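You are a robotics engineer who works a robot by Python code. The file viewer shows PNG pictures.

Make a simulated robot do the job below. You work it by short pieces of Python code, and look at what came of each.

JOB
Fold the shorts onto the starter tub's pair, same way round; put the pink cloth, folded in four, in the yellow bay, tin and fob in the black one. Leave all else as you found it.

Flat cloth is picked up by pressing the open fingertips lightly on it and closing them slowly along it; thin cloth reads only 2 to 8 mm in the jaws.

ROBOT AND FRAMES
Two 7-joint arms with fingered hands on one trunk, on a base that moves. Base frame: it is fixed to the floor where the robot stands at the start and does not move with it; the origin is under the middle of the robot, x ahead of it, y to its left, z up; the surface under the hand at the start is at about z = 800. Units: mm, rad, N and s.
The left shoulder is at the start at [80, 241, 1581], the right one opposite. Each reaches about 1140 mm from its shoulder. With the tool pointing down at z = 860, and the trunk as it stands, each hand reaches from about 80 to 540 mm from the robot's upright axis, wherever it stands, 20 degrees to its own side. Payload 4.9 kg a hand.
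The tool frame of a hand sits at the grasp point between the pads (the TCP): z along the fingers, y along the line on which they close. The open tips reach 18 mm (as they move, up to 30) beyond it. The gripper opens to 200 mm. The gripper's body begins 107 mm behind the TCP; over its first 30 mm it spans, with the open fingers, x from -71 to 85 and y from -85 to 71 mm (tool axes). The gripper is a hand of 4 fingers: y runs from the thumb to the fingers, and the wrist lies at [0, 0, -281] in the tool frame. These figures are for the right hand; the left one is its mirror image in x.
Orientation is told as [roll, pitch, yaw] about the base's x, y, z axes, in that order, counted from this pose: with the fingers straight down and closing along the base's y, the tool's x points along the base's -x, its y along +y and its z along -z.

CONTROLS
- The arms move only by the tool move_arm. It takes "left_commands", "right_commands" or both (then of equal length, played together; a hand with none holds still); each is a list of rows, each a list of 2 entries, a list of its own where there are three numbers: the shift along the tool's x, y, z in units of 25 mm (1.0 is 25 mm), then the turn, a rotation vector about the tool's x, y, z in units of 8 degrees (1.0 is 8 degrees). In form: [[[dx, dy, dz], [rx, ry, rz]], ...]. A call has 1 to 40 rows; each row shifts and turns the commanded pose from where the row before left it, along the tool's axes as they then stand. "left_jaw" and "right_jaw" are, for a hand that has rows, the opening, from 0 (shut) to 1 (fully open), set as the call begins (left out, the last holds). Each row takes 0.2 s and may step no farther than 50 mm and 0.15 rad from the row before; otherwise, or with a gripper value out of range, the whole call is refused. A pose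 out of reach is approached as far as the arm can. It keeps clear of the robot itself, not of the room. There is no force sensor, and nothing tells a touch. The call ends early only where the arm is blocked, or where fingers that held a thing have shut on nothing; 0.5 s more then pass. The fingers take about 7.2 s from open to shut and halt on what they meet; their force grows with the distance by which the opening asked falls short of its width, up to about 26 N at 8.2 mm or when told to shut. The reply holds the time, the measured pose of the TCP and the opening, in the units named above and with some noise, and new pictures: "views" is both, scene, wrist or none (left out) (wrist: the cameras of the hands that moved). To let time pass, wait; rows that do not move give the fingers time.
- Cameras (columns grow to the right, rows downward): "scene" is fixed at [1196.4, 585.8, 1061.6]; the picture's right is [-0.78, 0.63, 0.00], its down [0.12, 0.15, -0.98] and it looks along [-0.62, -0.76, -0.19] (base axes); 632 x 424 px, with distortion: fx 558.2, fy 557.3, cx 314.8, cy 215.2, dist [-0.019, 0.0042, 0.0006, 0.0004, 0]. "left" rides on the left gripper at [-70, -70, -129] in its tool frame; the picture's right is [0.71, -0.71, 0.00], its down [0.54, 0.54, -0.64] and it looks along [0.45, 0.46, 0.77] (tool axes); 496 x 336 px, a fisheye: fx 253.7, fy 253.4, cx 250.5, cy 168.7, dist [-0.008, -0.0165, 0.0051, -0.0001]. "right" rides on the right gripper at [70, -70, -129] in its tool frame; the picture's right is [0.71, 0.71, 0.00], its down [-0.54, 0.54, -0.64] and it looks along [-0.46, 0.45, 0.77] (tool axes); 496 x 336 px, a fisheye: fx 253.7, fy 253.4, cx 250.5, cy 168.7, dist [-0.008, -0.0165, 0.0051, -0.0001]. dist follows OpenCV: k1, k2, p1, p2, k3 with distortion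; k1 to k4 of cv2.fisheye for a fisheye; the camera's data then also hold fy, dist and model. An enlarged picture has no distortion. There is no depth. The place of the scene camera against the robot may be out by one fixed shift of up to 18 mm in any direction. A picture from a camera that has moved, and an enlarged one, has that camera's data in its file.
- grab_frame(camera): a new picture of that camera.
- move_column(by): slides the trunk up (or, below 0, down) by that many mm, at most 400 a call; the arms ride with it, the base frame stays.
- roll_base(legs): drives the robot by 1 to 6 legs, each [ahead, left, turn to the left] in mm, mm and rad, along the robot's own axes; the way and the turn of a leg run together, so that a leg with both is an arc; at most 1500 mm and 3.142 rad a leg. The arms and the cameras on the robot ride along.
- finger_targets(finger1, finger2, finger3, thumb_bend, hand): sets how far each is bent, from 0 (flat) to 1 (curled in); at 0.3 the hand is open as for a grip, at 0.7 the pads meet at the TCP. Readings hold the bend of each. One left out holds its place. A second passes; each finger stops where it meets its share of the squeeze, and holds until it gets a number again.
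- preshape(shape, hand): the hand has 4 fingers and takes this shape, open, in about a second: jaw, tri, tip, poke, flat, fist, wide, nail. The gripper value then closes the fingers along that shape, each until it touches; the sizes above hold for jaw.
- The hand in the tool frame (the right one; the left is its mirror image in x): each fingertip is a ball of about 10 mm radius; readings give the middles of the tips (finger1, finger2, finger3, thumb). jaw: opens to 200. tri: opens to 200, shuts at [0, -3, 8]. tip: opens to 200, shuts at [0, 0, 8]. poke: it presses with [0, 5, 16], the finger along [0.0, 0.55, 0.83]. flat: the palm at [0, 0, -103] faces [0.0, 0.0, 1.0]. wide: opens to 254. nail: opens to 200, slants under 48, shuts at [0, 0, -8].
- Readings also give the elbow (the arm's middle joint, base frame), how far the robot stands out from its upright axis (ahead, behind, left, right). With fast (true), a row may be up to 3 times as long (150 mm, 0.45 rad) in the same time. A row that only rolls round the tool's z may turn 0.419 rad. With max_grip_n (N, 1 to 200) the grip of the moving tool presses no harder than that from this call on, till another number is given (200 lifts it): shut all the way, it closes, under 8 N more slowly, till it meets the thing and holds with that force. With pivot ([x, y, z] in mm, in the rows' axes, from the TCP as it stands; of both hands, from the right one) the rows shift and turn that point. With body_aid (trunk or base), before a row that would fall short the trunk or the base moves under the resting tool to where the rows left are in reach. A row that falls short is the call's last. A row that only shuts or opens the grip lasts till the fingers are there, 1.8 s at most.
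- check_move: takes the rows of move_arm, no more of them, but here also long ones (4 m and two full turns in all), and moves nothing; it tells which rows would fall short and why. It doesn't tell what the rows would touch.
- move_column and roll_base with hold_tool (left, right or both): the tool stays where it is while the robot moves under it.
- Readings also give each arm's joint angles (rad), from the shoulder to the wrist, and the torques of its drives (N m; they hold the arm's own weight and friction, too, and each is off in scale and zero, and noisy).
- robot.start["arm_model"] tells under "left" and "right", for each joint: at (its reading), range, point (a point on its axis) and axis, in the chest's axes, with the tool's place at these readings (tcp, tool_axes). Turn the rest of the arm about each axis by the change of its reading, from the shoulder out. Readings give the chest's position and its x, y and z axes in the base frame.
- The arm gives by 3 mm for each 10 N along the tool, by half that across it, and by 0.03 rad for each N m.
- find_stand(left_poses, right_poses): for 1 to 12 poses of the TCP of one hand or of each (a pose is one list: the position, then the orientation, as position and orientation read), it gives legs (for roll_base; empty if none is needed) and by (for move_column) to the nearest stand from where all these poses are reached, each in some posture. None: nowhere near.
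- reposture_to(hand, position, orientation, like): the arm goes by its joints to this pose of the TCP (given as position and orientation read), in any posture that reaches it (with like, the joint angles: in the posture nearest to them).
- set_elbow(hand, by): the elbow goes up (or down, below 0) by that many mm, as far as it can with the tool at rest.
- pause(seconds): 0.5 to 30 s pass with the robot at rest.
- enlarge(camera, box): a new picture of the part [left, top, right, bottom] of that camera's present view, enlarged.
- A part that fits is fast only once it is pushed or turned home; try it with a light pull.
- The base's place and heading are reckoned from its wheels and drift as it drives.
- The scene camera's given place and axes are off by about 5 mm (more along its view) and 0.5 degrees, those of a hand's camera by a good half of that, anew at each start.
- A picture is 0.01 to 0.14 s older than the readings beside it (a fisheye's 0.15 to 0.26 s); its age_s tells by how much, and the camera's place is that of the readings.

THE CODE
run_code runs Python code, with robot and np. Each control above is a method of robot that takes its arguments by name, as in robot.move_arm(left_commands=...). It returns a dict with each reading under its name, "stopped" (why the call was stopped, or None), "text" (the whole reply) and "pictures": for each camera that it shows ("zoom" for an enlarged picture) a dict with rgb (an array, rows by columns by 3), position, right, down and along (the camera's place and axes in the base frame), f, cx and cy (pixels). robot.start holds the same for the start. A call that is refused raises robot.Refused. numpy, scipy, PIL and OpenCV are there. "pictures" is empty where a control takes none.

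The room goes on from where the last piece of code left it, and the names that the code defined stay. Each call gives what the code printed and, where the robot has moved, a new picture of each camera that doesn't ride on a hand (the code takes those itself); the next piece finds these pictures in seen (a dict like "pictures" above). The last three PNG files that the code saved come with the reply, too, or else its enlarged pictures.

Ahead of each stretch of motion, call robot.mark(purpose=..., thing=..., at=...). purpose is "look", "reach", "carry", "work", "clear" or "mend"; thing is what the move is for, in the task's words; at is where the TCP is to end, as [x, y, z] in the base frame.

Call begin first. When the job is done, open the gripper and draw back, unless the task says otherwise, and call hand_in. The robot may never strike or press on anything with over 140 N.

Request:
begin()

```text
The code runs in /workdir/runs/start0.
t: 0.0
left_position: [672.6, 252.9, 1035.9]
left_orientation: [0.0, 0.0, 0.0]
left_grip_width: 199.9
left_shape: jaw
left_bend: [0.3, 0.3, 0.3, 0.3]
left_fingertips: [[-109.7, 0.1, 8.4], [-0.2, 109.4, 8.6], [110.1, 0.1, 7.5], [0.0, -109.5, 8.5]]
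left_joint angles: [-0.862, 0.866, 1.48, 1.658, -0.866, -1.695, 0.853]
left_joint torques: [1.06, 25.8, -8.38, 7.22, 0.45, 0.3, 0.04]
left_elbow: [335.0, 7.0, 1294.0]
right_position: [698.3, -307.7, 1035.1]
right_orientation: [0.002, 0.002, 0.0]
right_grip_width: 199.9
right_shape: jaw
right_bend: [0.3, 0.3, 0.3, 0.3]
right_fingertips: [[108.8, -0.2, 7.9], [0.3, 109.1, 7.7], [-109.2, -0.1, 8.6], [0.1, -110.0, 7.5]]
right_joint angles: [0.916, 0.852, -1.386, 1.564, 0.84, -1.702, -1.044]
right_joint torques: [-0.71, 26.42, 9.85, 10.52, -0.13, 0.03, 0.07]
right_elbow: [320.0, -487.0, 1292.0]
trunk travel left (down, up): [-599.0, 241.0]
robot x, y, heading: [2.4, -0.8, -0.005]
stands out: [820.0, 300.0, 370.0, 580.0]
chest position: [7.3, -2.5, 1580.7]
chest axes: [[1.0, -0.0001, -0.0046], [0.0001, 1.0, 0.0016], [0.0046, -0.0016, 1.0]]
at 0 s; pictures: scene
```

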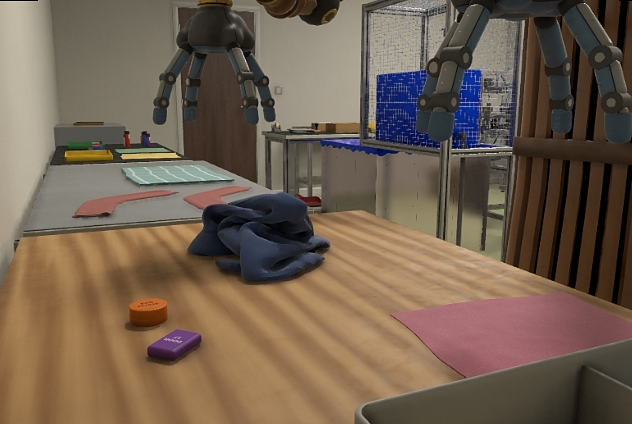

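```python
from PIL import Image
import cv2, json
print(robot.start.keys())
for k,v in robot.start.items():
    if k not in('pictures','text'): print(k,v)
def save(p,name,scale=1):
    im=Image.fromarray(p['rgb'])
    if scale!=1: im=im.resize((int(im.width*scale),int(im.height*scale)),Image.LANCZOS)
    im.save(name)
L=robot.grab_frame(camera='left'); R=robot.grab_frame(camera='right'); S=robot.grab_frame(camera='scene')
print(L.keys())
for r in (L,R,S):
    for k,p in r['pictures'].items():
        print(k,{a:b for a,b in p.items() if a!='rgb'})
        save(p,f'{k}0.png',2)
```

```text
dict_keys(['stopped', 'text', 't', 'left_position', 'left_orientation', 'left_grip_width', 'left_shape', 'left_bend', 'left_fingertips', 'left_joint angles', 'left_joint torques', 'left_elbow', 'right_position', 'right_orientation', 'right_grip_width', 'right_shape', 'right_bend', 'right_fingertips', 'right_joint angles', 'right_joint torques', 'right_elbow', 'trunk travel left (down, up)', 'robot x, y, heading', 'stands out', 'chest position', 'chest axes', 'pictures', 'arm_model'])
stopped None
t 0.0
left_position [672.6, 252.9, 1035.9]
left_orientation [0.0, 0.0, 0.0]
left_grip_width 199.9
left_shape jaw
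left_bend [0.3, 0.3, 0.3, 0.3]
left_fingertips [[-109.7, 0.1, 8.4], [-0.2, 109.4, 8.6], [110.1, 0.1, 7.5], [0.0, -109.5, 8.5]]
left_joint angles [-0.862, 0.866, 1.48, 1.658, -0.866, -1.695, 0.853]
left_joint torques [1.06, 25.8, -8.38, 7.22, 0.45, 0.3, 0.04]
left_elbow [335.0, 7.0, 1294.0]
right_position [698.3, -307.7, 1035.1]
right_orientation [0.002, 0.002, 0.0]
right_grip_width 199.9
right_shape jaw
right_bend [0.3, 0.3, 0.3, 0.3]
right_fingertips [[108.8, -0.2, 7.9], [0.3, 109.1, 7.7], [-109.2, -0.1, 8.6], [0.1, -110.0, 7.5]]
right_joint angles [0.916, 0.852, -1.386, 1.564, 0.84, -1.702, -1.044]
right_joint torques [-0.71, 26.42, 9.85, 10.52, -0.13, 0.03, 0.07]
right_elbow [320.0, -487.0, 1292.0]
trunk travel left (down, up) [-599.0, 241.0]
robot x, y, heading [2.4, -0.8, -0.005]
stands out [820.0, 300.0, 370.0, 580.0]
chest position [7.3, -2.5, 1580.7]
chest axes [[1.0, -0.0001, -0.0046], [0.0001, 1.0, 0.0016], [0.0046, -0.0016, 1.0]]
arm_model {'left': {'at': [-0.86167, 0.86568, 1.47969, 1.65894, -0.86638, -1.69489, 0.85329], 'range': [[-1.8675, 1.8675], [-1.15192, 2.16421], [-2.56563, 2.56563], [0.03491, 2.56563], [-2.86234, 2.86234], [-2.00713, 2.00713], [-3.00197, 3.00197]], 'point': [[72.2, 243.6, 110.4], [72.7, 243.4, 0.1], [139.6, 165.7, -86.4], [328.6, 9.5, -285.3], [450.8, 74.0, -294.6], [660.4, 257.1, -258.6], [661.0, 256.9, -328.6]], 'axis': [[-0.0046, 0.0016, 1.0], [-0.759, -0.6511, -0.0025], [-0.4989, 0.579, 0.6449], [0.3477, -0.5479, 0.7609], [-0.7469, -0.6524, -0.1285], [0.657, -0.7538, 0.0082], [-0.0089, 0.0031, 1.0]], 'slides': [False, False, False, False, False, False, False], 'tcp': [662.9, 256.2, -539.3], 'tool_axes': [[-1.0, 0.0006, -0.0089], [0.0007, 1.0, -0.0031], [0.0089, -0.0031, -1.0]]}, 'right': {'at': [0.91595, 0.85172, -1.38649, 1.56399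, 0.8402, -1.70152, -1.04336], 'range': [[-1.8675, 1.8675], [-1.15192, 2.16421], [-2.56563, 2.56563], [0.03491, 2.56563], [-2.86234, 2.86234], [-2.00713, 2.00713], [-3.00197, 3.00197]], 'point': [[72.2, -238.3, 111.2], [72.7, -238.5, 0.9], [134.5, -318.7, -87.1], [314.2, -485.0, -286.5], [446.1, -443.9, -295.7], [686.3, -303.8, -257.4], [686.9, -303.9, -327.4]], 'axis': [[0.0046, -0.0016, -1.0], [-0.7931, -0.6091, -0.0027], [0.4613, -0.5977, -0.6557], [0.2457, -0.624, 0.7417], [0.8557, 0.4991, 0.1365], [0.5031, -0.8642, 0.006], [0.0083, -0.0021, -1.0]], 'slides': [False, False, False, False, False, False, False], 'tcp': [688.7, -304.4, -538.1], 'tool_axes': [[-1.0, 0.0002, -0.0083], [0.0002, 1.0, -0.0021], [0.0083, -0.0021, -1.0]]}}
dict_keys(['stopped', 'text', 'taken', 'pictures'])
left {'position': array([ 742.4,  183.5, 1165.5]), 'right': array([-7.083e-01, -7.059e-01, -1.000e-04]), 'down': array([-0.5411,  0.5429,  0.6423]), 'along': array([-0.4533,  0.455 , -0.7665]), 'f': 253.7, 'cx': 250.5, 'cy': 168.7, 'fy': 253.4, 'dist': array([-0.008 , -0.0165,  0.0051, -0.0001]), 'model': 'fisheye', 'age_s': 0.213}
right {'position': array([ 627.8, -377.3, 1164.4]), 'right': array([-7.064e-01,  7.078e-01,  1.000e-04]), 'down': array([0.542 , 0.5408, 0.6434]), 'along': array([ 0.4553,  0.4546, -0.7656]), 'f': 253.7, 'cx': 250.5, 'cy': 168.7, 'fy': 253.4, 'dist': array([-0.008 , -0.0165,  0.0051, -0.0001]), 'model': 'fisheye', 'age_s': 0.193}
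scene {'position': array([1196.4,  585.8, 1061.6]), 'right': array([-0.776 ,  0.6307,  0.    ]), 'down': array([ 0.1222,  0.1504, -0.981 ]), 'along': array([-0.6187, -0.7613, -0.1938]), 'f': 558.2, 'cx': 314.8, 'cy': 215.2, 'fy': 557.3, 'dist': array([-0.019 ,  0.0042,  0.0006,  0.0004,  0.    ]), 'model': 'radial', 'age_s': 0.093}
at 0 s; pictures: left0.png, right0.png, scene0.png
```

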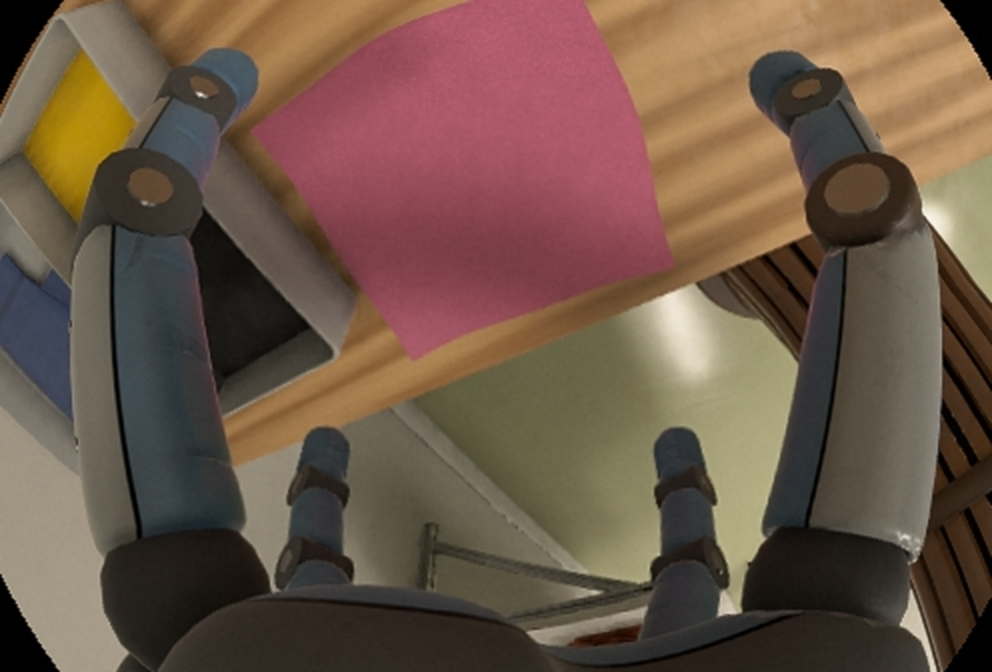

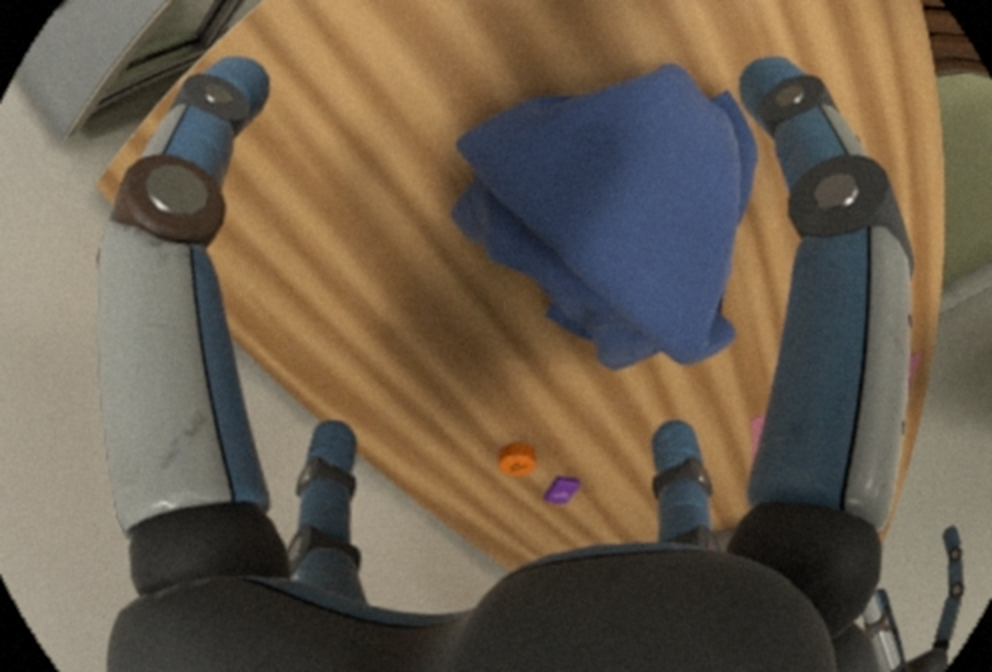

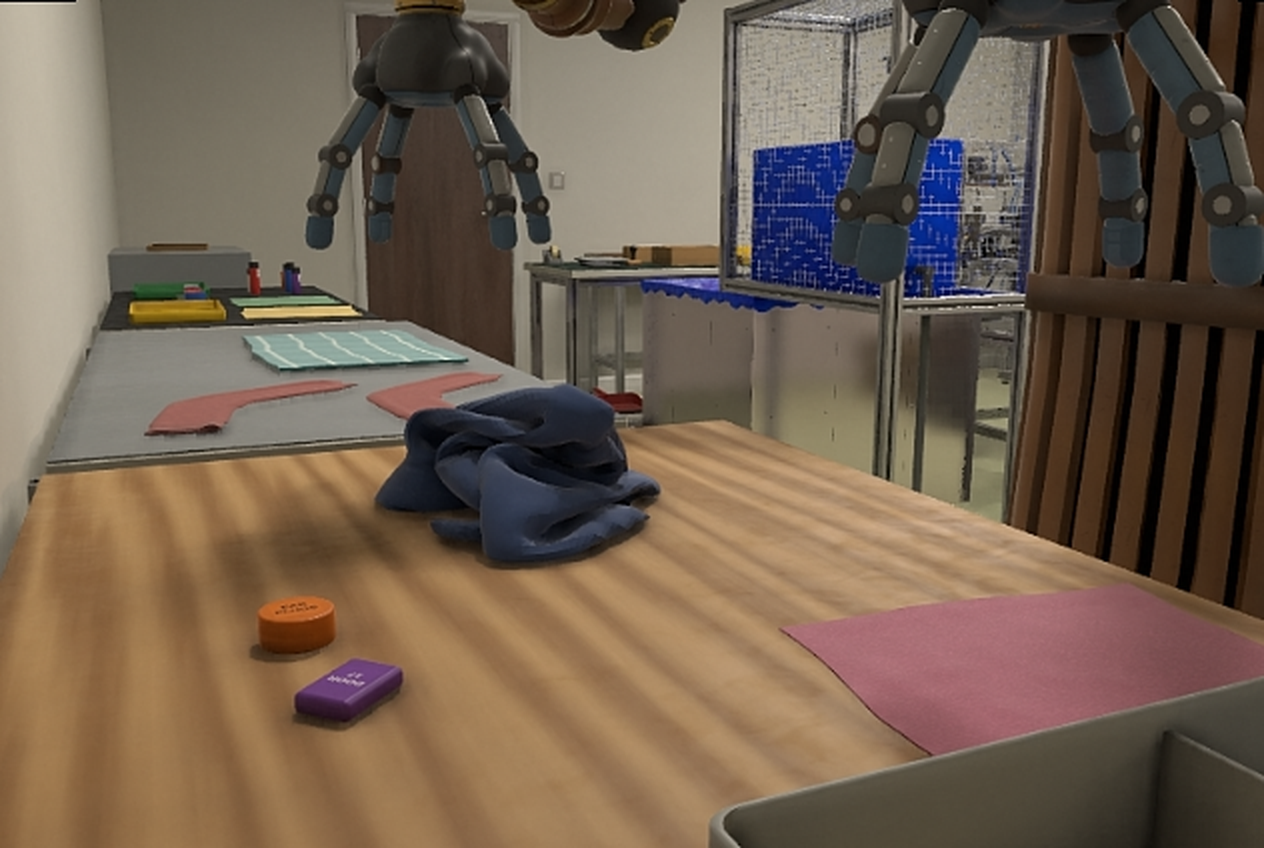

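```python
from scipy.spatial.transform import Rotation as Rot
def proj(p,P):
    P=np.asarray(P,float); d=P-p['position']
    x=d@p['right']; y=d@p['down']; z=d@p['along']
    m=p.get('model'); fy=p.get('fy',p['f'])
    if m=='fisheye':
        r=np.hypot(x,y)+1e-9; th=np.arctan2(r,z); k=p['dist']
        thd=th*(1+k[0]*th**2+k[1]*th**4+k[2]*th**6+k[3]*th**8)
        u=p['f']*thd*x/r+p['cx']; v=fy*thd*y/r+p['cy']
        bad=th>1.4
    else:
        zz=np.where(z>1e-6,z,1e-6); a=x/zz;b=y/zz
        if m=='radial':
            k1,k2,p1,p2,k3=p['dist']; r2=a*a+b*b; s=1+k1*r2+k2*r2**2+k3*r2**3
            a,b=a*s+2*p1*a*b+p2*(r2+2*a*a), b*s+p1*(r2+2*b*b)+2*p2*a*b
        u=p['f']*a+p['cx']; v=fy*b+p['cy']; bad=z<=1
    u=np.where(bad,-1e4,u); v=np.where(bad,-1e4,v)
    return np.stack([u,v],-1)
def ray(p,uv):
    uv=np.asarray(uv,float); m=p.get('model'); fy=p.get('fy',p['f'])
    a=(uv[...,0]-p['cx'])/p['f']; b=(uv[...,1]-p['cy'])/fy
    if m=='fisheye':
        thd=np.hypot(a,b)+1e-12; th=thd.copy(); k=p['dist']
        for _ in range(20): th=thd/(1+k[0]*th**2+k[1]*th**4+k[2]*th**6+k[3]*th**8)
        x=np.sin(th)*a/thd;y=np.sin(th)*b/thd;z=np.cos(th)
    else:
        x,y=a,b
        if m=='radial':
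            k1,k2,p1,p2,k3=p['dist']
            for _ in range(20):
                r2=x*x+y*y; s=1+k1*r2+k2*r2**2+k3*r2**3
                x,y=(a-2*p1*x*y-p2*(r2+2*x*x))/s,(b-p1*(r2+2*y*y)-2*p2*x*y)/s
        z=np.ones_like(x)
    d=x[...,None]*p['right']+y[...,None]*p['down']+z[...,None]*p['along']
    return d/np.linalg.norm(d,axis=-1,keepdims=True)
def onz(p,uv,z=800):
    d=ray(p,uv); t=(z-p['position'][2])/d[...,2]
    return p['position']+d*t[...,None]
def tri(*obs):
    A=np.zeros((3,3));b=np.zeros(3)
    for p,uv in obs:
        d=ray(p,uv); M=np.eye(3)-np.outer(d,d); A+=M; b+=M@p['position']
    X=np.linalg.solve(A,b)
    res=[np.linalg.norm(np.cross(X-p['position'],ray(p,uv))) for p,uv in obs]
    return X.round(1),np.round(res,1)
def ortho(p,xr,yr,z=800,s=1.0,grid=100,gamma=1.0):
    # picture: up = +x, left = +y
    xs=np.arange(xr[1],xr[0],-1/s); ys=np.arange(yr[1],yr[0],-1/s)
    X,Y=np.meshgrid(xs,ys,indexing='ij')
    uv=proj(p,np.stack([X,Y,np.full_like(X,z)],-1)).astype(np.float32)
    im=cv2.remap(p['rgb'],uv[...,0],uv[...,1],cv2.INTER_CUBIC)
    if gamma!=1: im=(255*(im/255.)**gamma).astype(np.uint8)
    im=np.ascontiguousarray(im)
    if grid:
        ov=im.copy()
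        for x in range(int(np.ceil(xr[0]/grid)*grid),xr[1],grid):
            r=int(round((xr[1]-x)*s)); cv2.line(ov,(0,r),(im.shape[1],r),(255,255,255),1)
        for y in range(int(np.ceil(yr[0]/grid)*grid),yr[1],grid):
            c=int(round((yr[1]-y)*s)); cv2.line(ov,(c,0),(c,im.shape[0]),(255,255,255),1)
        im=cv2.addWeighted(ov,0.3,im,0.7,0)
        for x in range(int(np.ceil(xr[0]/grid)*grid),xr[1],grid):
            r=int(round((xr[1]-x)*s)); cv2.putText(im,str(x),(2,r-2),0,0.4,(0,255,255),1)
        for y in range(int(np.ceil(yr[0]/grid)*grid),yr[1],grid):
            c=int(round((yr[1]-y)*s)); cv2.putText(im,str(y),(c+2,12),0,0.4,(0,255,255),1)
    return im
def sv(im,n): Image.fromarray(im).save(n)
pL0=L['pictures']['left'];pR0=R['pictures']['right'];pS0=S['pictures']['scene']
for n,p in (('L',pL0),('R',pR0),('S',pS0)):
    sv(ortho(p,(200,1300),(-800,900),s=0.8),f'o{n}.png')
```

```text
at 0 s; pictures: oL.png, oR.png, oS.png
```

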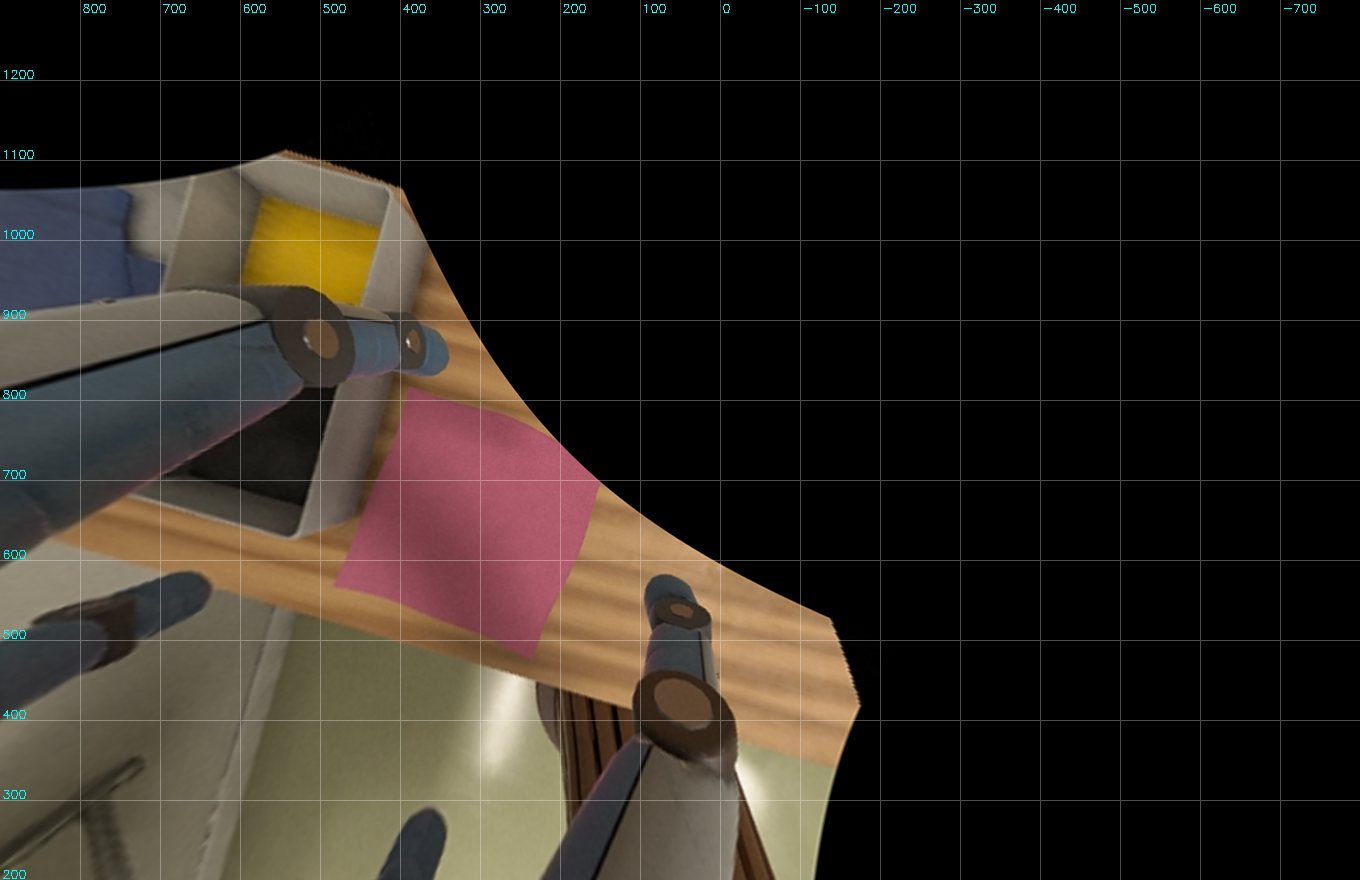

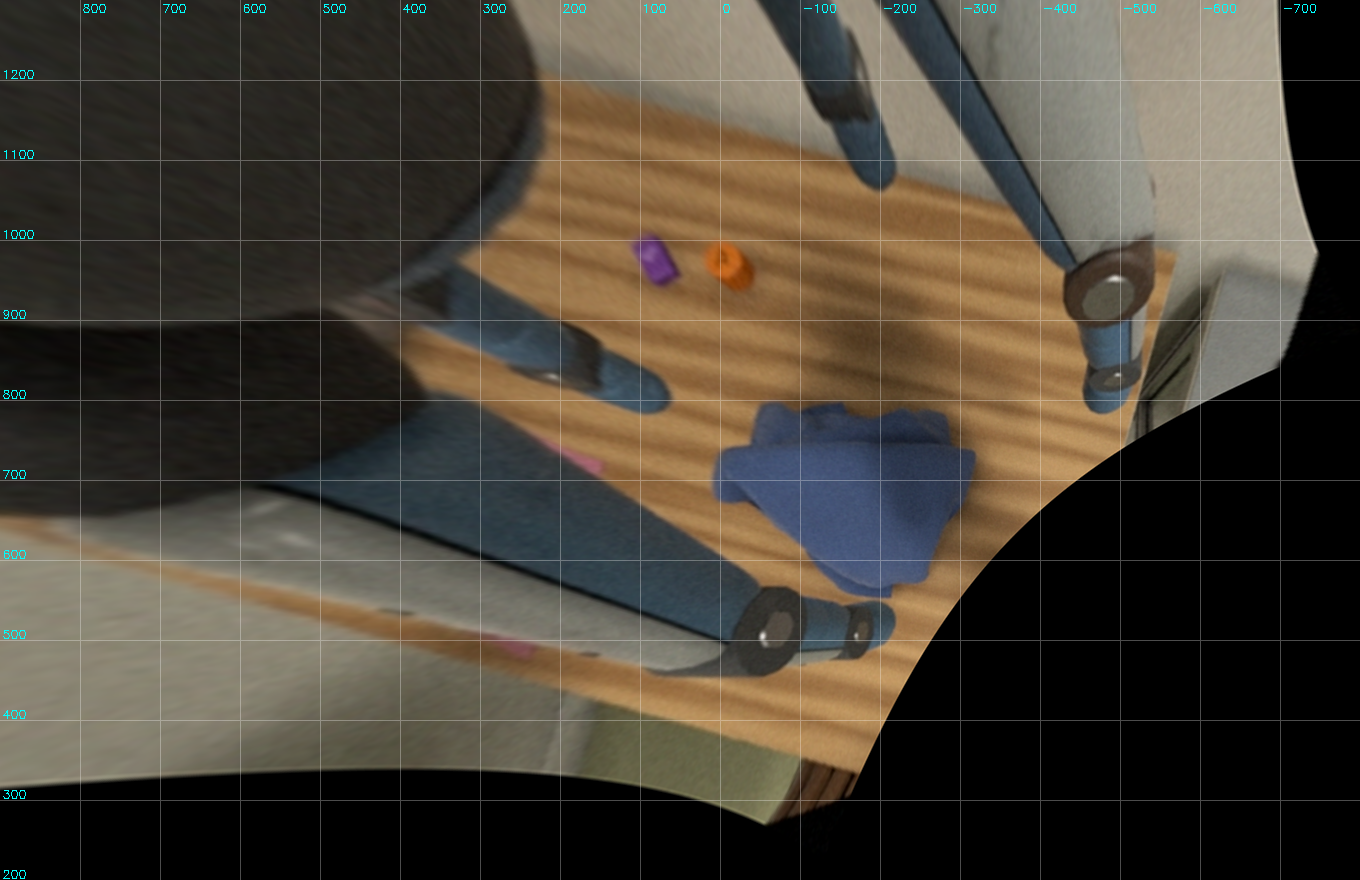

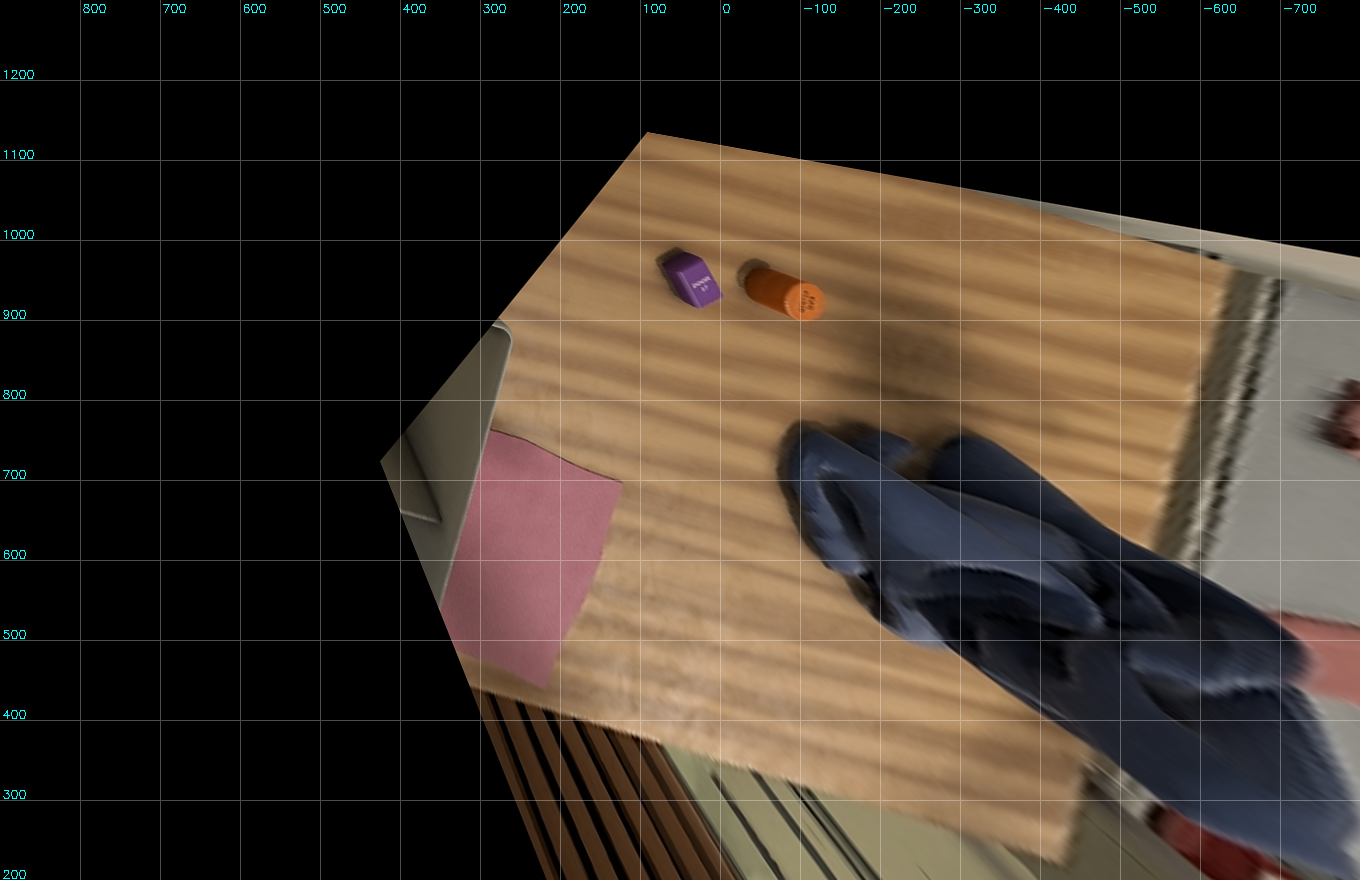

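```python
def zoom(cam,box,name=None,gamma=1.0):
    r=robot.enlarge(camera=cam,box=box); p=r['pictures']['zoom']
    if name:
        im=p['rgb']
        if gamma!=1: im=(255*(im/255.)**gamma).astype(np.uint8)
        sv(im,name)
    return p
z1=zoom('left',[0,60,130,260],'z1.png',0.7); print(z1['rgb'].shape,{a:b for a,b in z1.items() if a!='rgb'})
z2=zoom('scene',[170,170,350,300],'z2.png',0.6)
z3=zoom('right',[210,20,400,200],'z3.png',0.7)
```

```text
(496, 496, 3) {'position': array([ 742.4,  183.5, 1165.5]), 'right': array([-7.083e-01, -7.059e-01, -1.000e-04]), 'down': array([-0.5411,  0.5429,  0.6423]), 'along': array([-0.4533,  0.455 , -0.7665]), 'f': 347.4, 'cx': 653.9, 'cy': 274.8, 'age_s': 0.213}
at 0 s; pictures: z1.png, z2.png, z3.png
```

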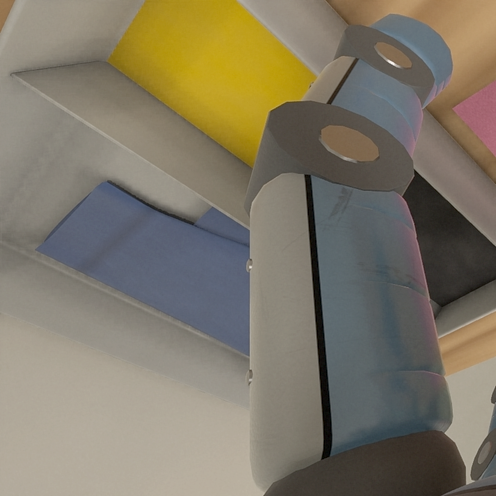

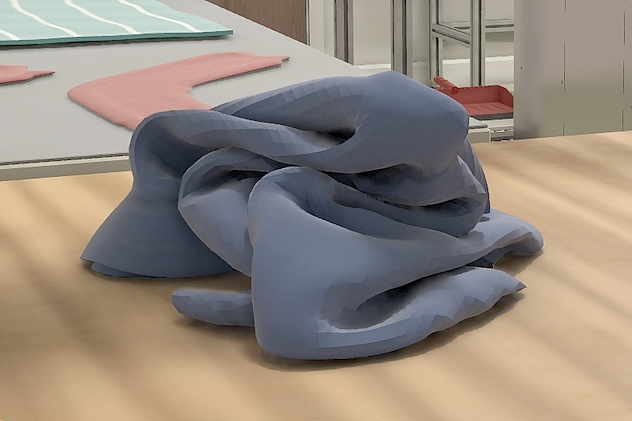

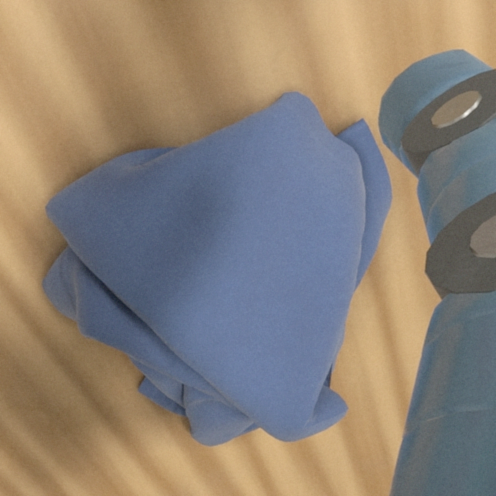

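```python
sv(ortho(z1,(600,1300),(300,1100),z=810,s=1.0,gamma=0.7),'o1.png')
z4=zoom('left',[60,80,220,240],'z4.png',0.7)
z5=zoom('left',[0,0,140,140],'z5.png',0.7)
print(robot.find_stand(left_poses=[[900,600,1100,0,0,0]]))
print(robot.find_stand(left_poses=[[680,-50,810,0,0,0]],right_poses=[[680,-300,810,0,0,0]]))
```

```text
{'stopped': None, 'text': 'legs: [[225.0, 75.0, 0.0]]\nby: 0.0', 'legs': [[225.0, 75.0, 0.0]], 'by': 0.0, 'pictures': {}}
{'stopped': None, 'text': 'legs: [[75.0, -75.0, 0.0]]\nby: -100.0', 'legs': [[75.0, -75.0, 0.0]], 'by': -100.0, 'pictures': {}}
at 0 s; pictures: scene, o1.png, z4.png, z5.png
```

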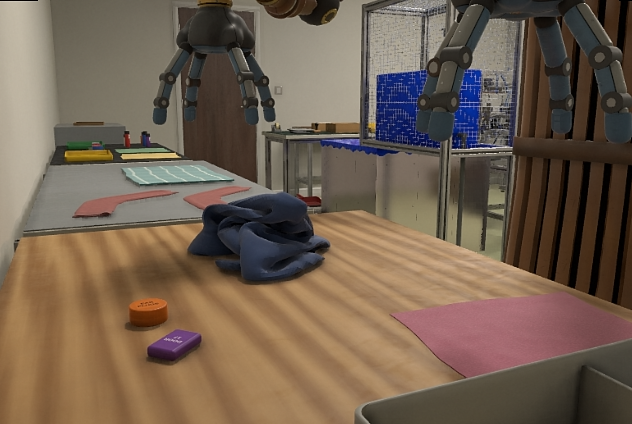

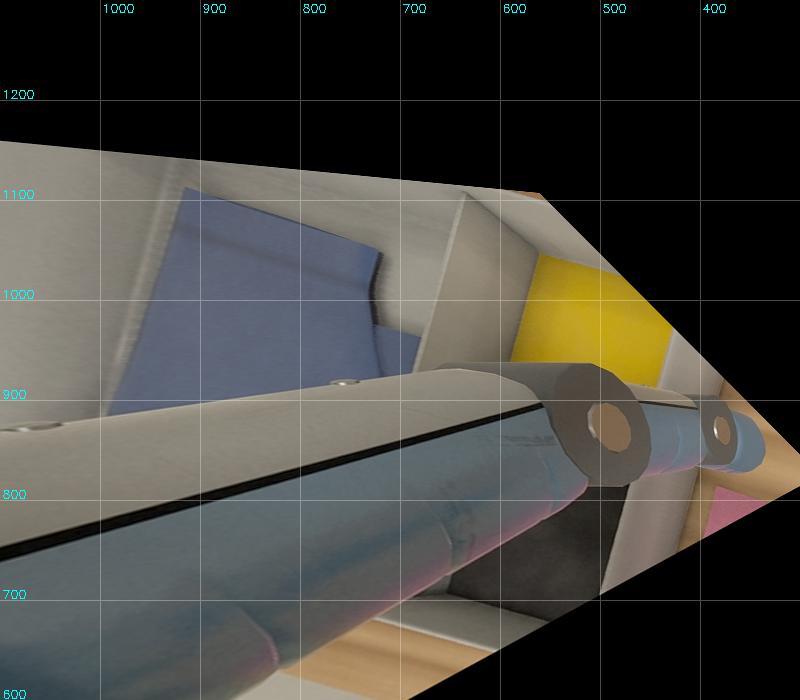

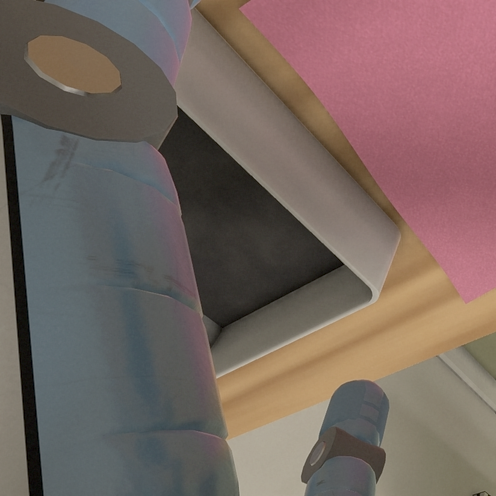

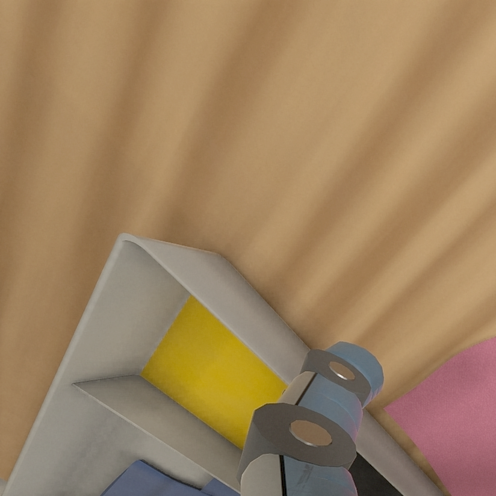

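```python
R0=np.diag([-1.,1.,-1.])
def Rrpy(r): return Rot.from_euler('xyz',r).as_matrix()@R0
def rpyR(Rm): return Rot.from_matrix(Rm@R0).as_euler('xyz')
state=dict(robot.start)
cmd={h:[np.array(state[h+'_position'],float),Rrpy(state[h+'_orientation'])] for h in('left','right')}
def upd(r):
    for k,v in r.items():
        if k!='pictures': state[k]=v
    return r
def sync(h=None):
    for hh in([h] if h else ('left','right')):
        cmd[hh]=[np.array(state[hh+'_position'],float),Rrpy(state[hh+'_orientation'])]
def show(full=False):
    for h in('left','right'):
        print(h,state[h+'_position'],state[h+'_orientation'],'w',state[h+'_grip_width'],'err',np.round(np.array(state[h+'_position'])-cmd[h][0],1), 'q',state[h+'_joint angles'],'elb',state[h+'_elbow'])
        if full: print('   tips',state[h+'_fingertips'],'tq',state[h+'_joint torques'])
    print('t',state['t'],'base',state['robot x, y, heading'],'chest',state['chest position'],'stopped',state['stopped'])
def rows_from(start,poses):
    p,Rm=start; rows=[]
    for q,Rq in poses:
        d=Rm.T@(q-p)/25; w=Rot.from_matrix(Rm.T@Rq).as_rotvec()/np.radians(8)
        rows.append([[float(x) for x in d],[float(x) for x in w]]); p,Rm=q,Rq
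    return rows
def seg(a,b,n):
    w=Rot.from_matrix(a[1].T@b[1]).as_rotvec()
    return [(a[0]+(b[0]-a[0])*i/n, a[1]@Rot.from_rotvec(w*i/n).as_matrix()) for i in range(1,n+1)]
def nsteps(a,b,step=40,rstep=0.12):
    return max(1,int(np.ceil(np.linalg.norm(b[0]-a[0])/step)),int(np.ceil(Rot.from_matrix(a[1].T@b[1]).magnitude()/rstep)))
def P(pos,o): 
    o=np.asarray(o,float)
    return (np.array(pos,float), o if o.shape==(3,3) else Rrpy(o))
def plan(left=None,right=None,step=40,rstep=0.12):
    # waypoint lists of equal length; step may be a list per waypoint
    W={h:w for h,w in(('left',left),('right',right)) if w}
    n=len(next(iter(W.values()))); out={h:[] for h in W}; cur={h:tuple(cmd[h]) for h in W}
    for i in range(n):
        st=step[i] if isinstance(step,(list,tuple)) else step
        k=max(nsteps(cur[h],W[h][i],st,rstep) for h in W)
        for h in W: out[h]+=seg(cur[h],W[h][i],k); cur[h]=W[h][i]
    return out
def check(pl):
    kw={h+'_commands':rows_from(cmd[h],ps) for h,ps in pl.items()}
    return robot.check_move(**kw)['text']
def run(pl,lj=None,rj=None,views=None,**k):
    n=len(next(iter(pl.values()))); r=None
    for i in range(0,n,40):
        kw={h+'_commands':rows_from(cmd[h],ps[i:i+40]) for h,ps in pl.items()}
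        if i==0:
            if lj is not None: kw['left_jaw']=lj
            if rj is not None: kw['right_jaw']=rj
        if views and i+40>=n: kw['views']=views
        r=upd(robot.move_arm(**kw,**k))
        for h,ps in pl.items(): cmd[h]=list(ps[i:i+40][-1])
        if r['stopped']:
            print('STOPPED',r['stopped']); print(r['text']); sync(); break
    return r
AM=robot.start['arm_model']
def fk(h,q):
    m=AM[h]; T=np.eye(4); pts=[]
    for i in range(7):
        a=np.array(m['axis'][i]); a=a/np.linalg.norm(a); pt=np.array(m['point'][i])
        pts.append((T@np.r_[pt,1])[:3])
        Rm=Rot.from_rotvec(a*(q[i]-m['at'][i])).as_matrix(); M=np.eye(4); M[:3,:3]=Rm; M[:3,3]=pt-Rm@pt; T=T@M
    return (T@np.r_[m['tcp'],1])[:3], T[:3,:3]@np.array(m['tool_axes']).T, np.array(pts)
print(fk('left',[0,0,0,0,0,0,0])); print(fk('right',[0]*7))
for tgt,yaw in (((740,500,1120),-1.0),((700,500,1120),-1.0),((680,560,1100),-1.2)):
    print(tgt,check(plan(left=[P(tgt,[0,0,yaw])])))
```

```text
(array([   77.82851694,   241.64806446, -1140.52723031]), array([[-5.77059135e-05,  9.99995032e-01,  4.48243030e-03],
       [ 1.00003865e+00, -7.97229626e-06, -1.50554903e-03],
       [-1.50395590e-03,  4.47604129e-03, -1.00003323e+00]]), array([[ 7.22000000e+01,  2.43600000e+02,  1.10400000e+02],
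       [ 7.27204242e+01,  2.43402604e+02,  1.00089786e-01],
       [ 7.33532456e+01,  2.43165107e+02, -1.34044210e+02],
       [ 1.16199588e+02,  2.42743615e+02, -4.46845526e+02],
       [ 7.54002909e+01,  2.42476121e+02, -5.79189493e+02],
       [ 7.66232803e+01,  2.42067546e+02, -8.59817552e+02],
       [ 7.69308796e+01,  2.41990084e+02, -9.29819691e+02]]))
(array([   77.63634882,  -240.3762515 , -1139.80663053]), array([[-2.00766251e-04,  9.99993048e-01,  4.28046481e-03],
       [ 1.00003314e+00,  2.25089951e-04, -1.61293701e-03],
       [-1.61338759e-03,  4.27829995e-03, -1.00002619e+00]]), array([[ 7.22000000e+01, -2.38300000e+02,  1.11200000e+02],
       [ 7.27215398e+01, -2.38496658e+02,  9.00093736e-01],
       [ 7.32713231e+01, -2.38781606e+02, -1.33244964e+02],
       [ 1.16062117e+02, -2.39297596e+02, -4.46097680e+02],
       [ 7.52408579e+01, -2.39447973e+02, -5.78404377e+02],
       [ 7.64522670e+01, -2.39903354e+02, -8.59098633e+02],
       [ 7.67919605e+01, -2.39985193e+02, -9.29100404e+02]]))
(740, 500, 1120) every row is in reach
left fingertips at the last pose, as now bent (base frame): [[798.0, 408.0, 1112.0], [832.0, 560.0, 1112.0], [680.0, 594.0, 1112.0], [646.0, 442.0, 1112.0]]
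(700, 500, 1120) every row is in reach
left fingertips at the last pose, as now bent (base frame): [[758.0, 409.0, 1112.0], [792.0, 560.0, 1112.0], [640.0, 594.0, 1112.0], [606.0, 442.0, 1112.0]]
(680, 560, 1100) every row is in reach
left fingertips at the last pose, as now bent (base frame): [[719.0, 458.0, 1092.0], [782.0, 601.0, 1092.0], [639.0, 664.0, 1092.0], [576.0, 521.0, 1092.0]]
at 0 s; pictures: scene
```

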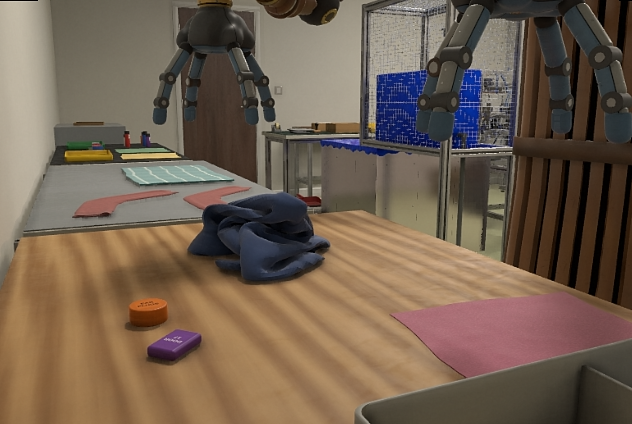

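```python
pl=plan(left=[P((745,660,1110),[0,0,-1.35])],step=35)
t=check(pl); print(t)
if t.startswith('every'):
    robot.mark(purpose='look',thing="starter tub's pair",at=[745,660,1110])
    r=run(pl); show()
    pL1=robot.grab_frame(camera='left')['pictures']['left']; save(pL1,'l1.png',2)
```

```text
every row is in reach
left fingertips at the last pose, as now bent (base frame): [[768.0, 554.0, 1102.0], [851.0, 685.0, 1102.0], [720.0, 768.0, 1102.0], [637.0, 637.0, 1102.0]]
left [744.3, 661.8, 1109.7] [0.0, -0.004, -1.349] w 199.9 err [-0.7  1.8 -0.3] q [0.187, 1.047, 0.967, 0.956, -0.794, -1.682, -0.707] elb [466.0, 348.0, 1377.0]
right [698.0, -305.8, 1035.4] [0.0, 0.002, 0.0] w 199.9 err [-0.3  1.9  0.3] q [0.918, 0.852, -1.386, 1.567, 0.841, -1.703, -1.044] elb [319.0, -488.0, 1291.0]
t 3.7 base [2.4, -0.8, -0.005] chest [8.2, 0.8, 1580.1] stopped None
at 4 s; pictures: scene, l1.png
```

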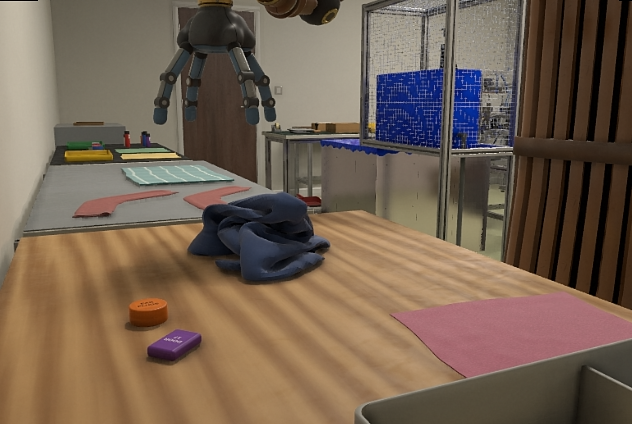

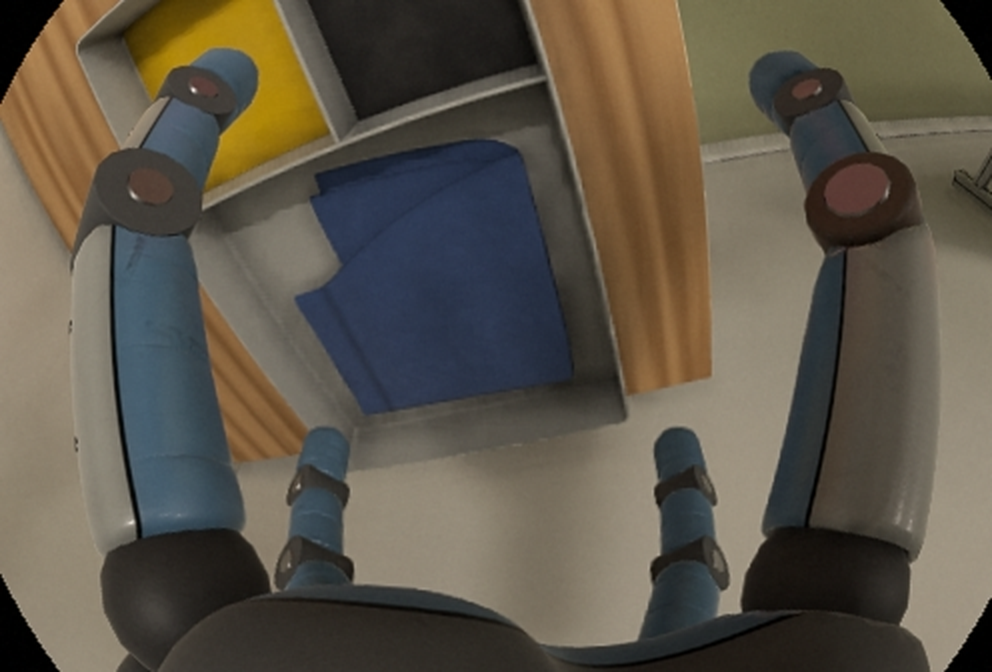

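```python
TH=np.radians(-16.4)
U=np.array([np.cos(TH),np.sin(TH),0]); V=np.array([-np.sin(TH),np.cos(TH),0]); Z=np.array([0,0,1.])
def T(u,v,z): return u*U+v*V+z*Z
def uvz(p): p=np.asarray(p,float); return np.stack([p@U,p@V,p[...,2]],-1).round(1)
def orthoT(ps,ur,vr,z=800,s=1.0,grid=50,gamma=1.0,lab=100):
    if isinstance(ps,dict): ps=[ps]
    us=np.arange(ur[1],ur[0],-1/s); vs=np.arange(vr[1],vr[0],-1/s)
    A,B=np.meshgrid(us,vs,indexing='ij')
    Pw=A[...,None]*U+B[...,None]*V+z*Z
    im=np.zeros(A.shape+(3,),np.uint8)
    for p in ps:
        uv=proj(p,Pw).astype(np.float32); h,w=p['rgb'].shape[:2]
        i2=cv2.remap(p['rgb'],uv[...,0],uv[...,1],cv2.INTER_CUBIC)
        ok=(uv[...,0]>1)&(uv[...,0]<w-2)&(uv[...,1]>1)&(uv[...,1]<h-2)
        im[ok]=i2[ok]
    if gamma!=1: im=(255*(im/255.)**gamma).astype(np.uint8)
    if grid:
        ov=im.copy()
        for x in range(int(np.ceil(ur[0]/grid)*grid),ur[1],grid):
            r=int(round((ur[1]-x)*s)); cv2.line(ov,(0,r),(im.shape[1],r),(255,255,255),1)
        for y in range(int(np.ceil(vr[0]/grid)*grid),vr[1],grid):
            c=int(round((vr[1]-y)*s)); cv2.line(ov,(c,0),(c,im.shape[0]),(255,255,255),1)
        im=cv2.addWeighted(ov,0.18,im,0.82,0)
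        for x in range(int(np.ceil(ur[0]/lab)*lab),ur[1],lab):
            r=int(round((ur[1]-x)*s)); cv2.putText(im,str(x),(2,r-2),0,0.45,(0,255,255),1)
        for y in range(int(np.ceil(vr[0]/lab)*lab),vr[1],lab):
            c=int(round((vr[1]-y)*s)); cv2.putText(im,str(y),(c+2,12),0,0.45,(0,255,255),1)
    return im
za=zoom('left',[135,55,305,225],'za.png',0.6)
zb=zoom('left',[140,55,220,135],'zb.png',0.55)
zc=zoom('left',[200,50,280,130],'zc.png',0.55)
zd=zoom('left',[30,0,330,240])
sv(orthoT([pL1,zd,za],(340,1000),(560,1300),z=815,s=1.4,gamma=0.65),'o1.png')
```

```text
at 4 s; pictures: zb.png, zc.png, o1.png
```

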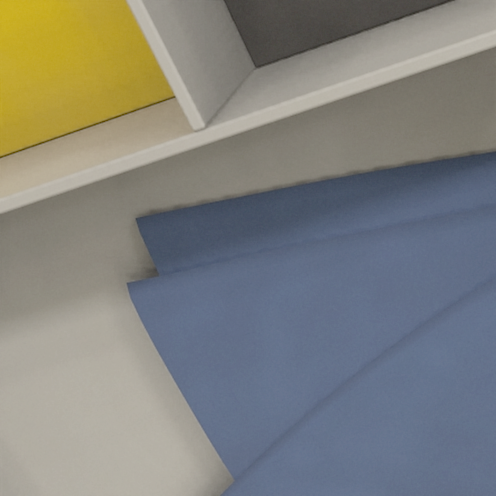

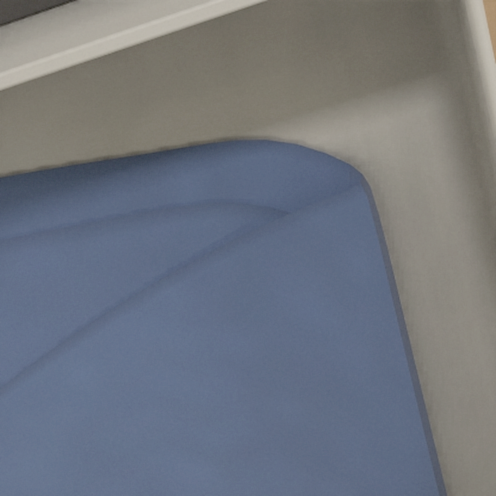

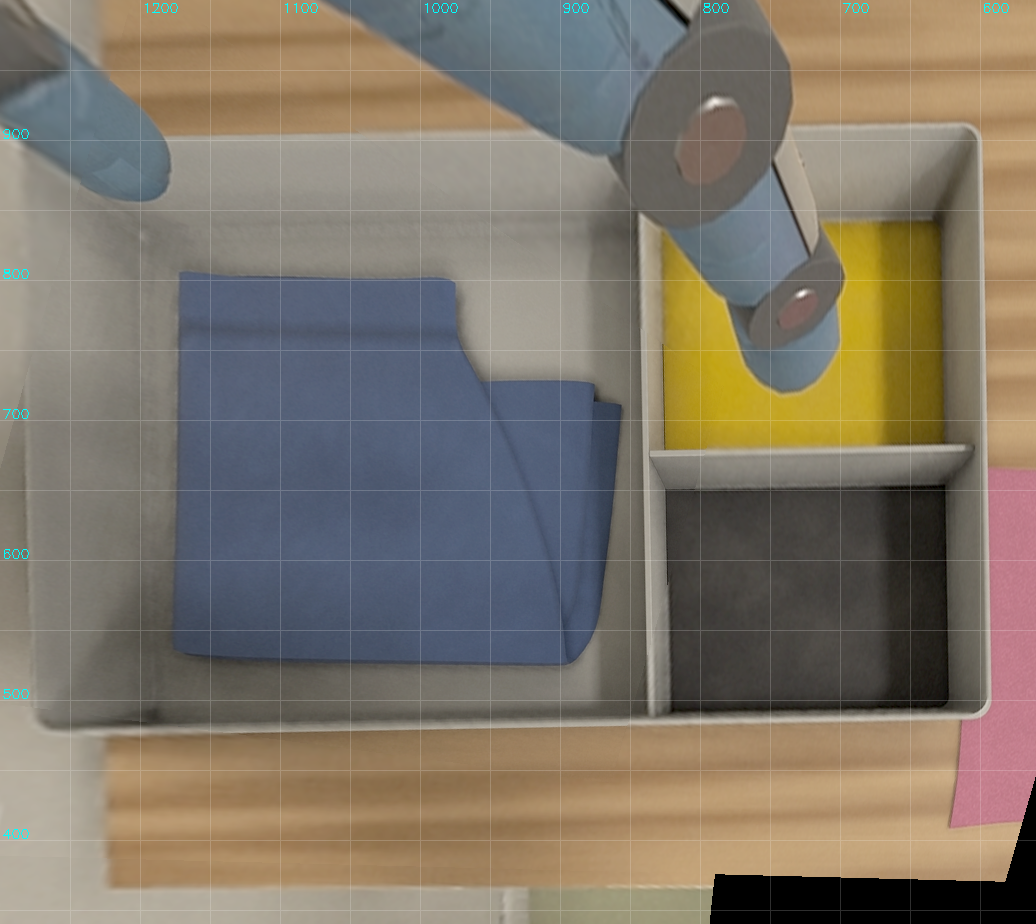

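View /workdir/runs/start0/za.png

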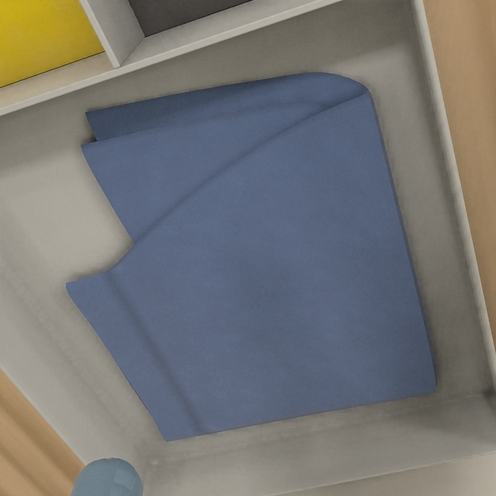

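```python
def mosaic(cam,box,n=2,m=None):
    m=m or n; l,t,r,b=box; ps=[]
    for i in range(n):
        for j in range(m):
            w=(r-l)/n; h=(b-t)/m
            ps.append(zoom(cam,[int(l+i*w-2),int(t+j*h-2),int(l+(i+1)*w+2),int(t+(j+1)*h+2)]))
    return ps
def virt(ps,target,span,size=1000,up=Z,aspect=1.0):
    # pinhole view from the cameras' place, aimed at target, span = mm across at the target
    p0=ps[0]; c=p0['position']; a=np.array(target,float)-c; D=np.linalg.norm(a); a/=D
    r=np.cross(a,up); r/=np.linalg.norm(r); d=np.cross(a,r); f=size*D/span; H=int(size*aspect)
    vc=dict(position=c,right=r,down=d,along=a,f=f,cx=size/2,cy=H/2)
    uu,vv=np.meshgrid(np.arange(size),np.arange(H)); Pw=c+ray(vc,np.stack([uu,vv],-1))*500
    im=np.zeros((H,size,3),np.uint8)
    for p in ps:
        uv=proj(p,Pw).astype(np.float32); h,w=p['rgb'].shape[:2]
        i2=cv2.remap(p['rgb'],uv[...,0],uv[...,1],cv2.INTER_CUBIC)
        ok=(uv[...,0]>1)&(uv[...,0]<w-2)&(uv[...,1]>1)&(uv[...,1]<h-2); im[ok]=i2[ok]
    vc['rgb']=im; return vc
def enh(im,g=0.6,clip=2.5):
    im=(255*(im/255.)**g).astype(np.uint8)
    if clip:
        lab=cv2.cvtColor(im,cv2.COLOR_RGB2LAB); lab[...,0]=cv2.createCLAHE(clip,(4,4)).apply(cv2.GaussianBlur(lab[...,0],(0,0),0.8)); im=cv2.cvtColor(lab,cv2.COLOR_LAB2RGB)
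    return im
def look(cam,target,span,name=None,size=1000,up=Z,aspect=1.0,n=2,g=0.65,clip=2.0):
    p=robot.grab_frame(camera=cam)['pictures'][cam]
    vc=virt([p],target,span,size,up,aspect); H=vc['rgb'].shape[0]; h,w=p['rgb'].shape[:2]
    ps=[p]; m=max(1,int(round(n*aspect)))
    for i in range(n):
        for j in range(m):
            xs=np.linspace(i*size/n,(i+1)*size/n,5); ys=np.linspace(j*H/m,(j+1)*H/m,5)
            g_=np.stack(np.meshgrid(xs,ys),-1).reshape(-1,2); uv=proj(p,p['position']+ray(vc,g_)*500)
            l,t=np.floor(uv.min(0))-1; r,b=np.ceil(uv.max(0))+1
            l,t,r,b=int(max(l,0)),int(max(t,0)),int(min(r,w)),int(min(b,h))
            if r-l>8 and b-t>8:
                try: ps.append(zoom(cam,[l,t,r,b]))
                except Exception as e: print('zoom',e)
    vc=virt(ps,target,span,size,up,aspect); vc['raw']=p; vc['ps']=ps
    if name: sv(enh(vc['rgb'],g,clip),name)
    return vc
hS=look('scene',[670,-180,845],330,'hS.png',1200,aspect=0.6,n=2,g=0.55)
hR=look('right',[680,-170,840],380,'hR.png',1000,up=U,n=2)
```

```text
at 4 s; pictures: hS.png, hR.png
```

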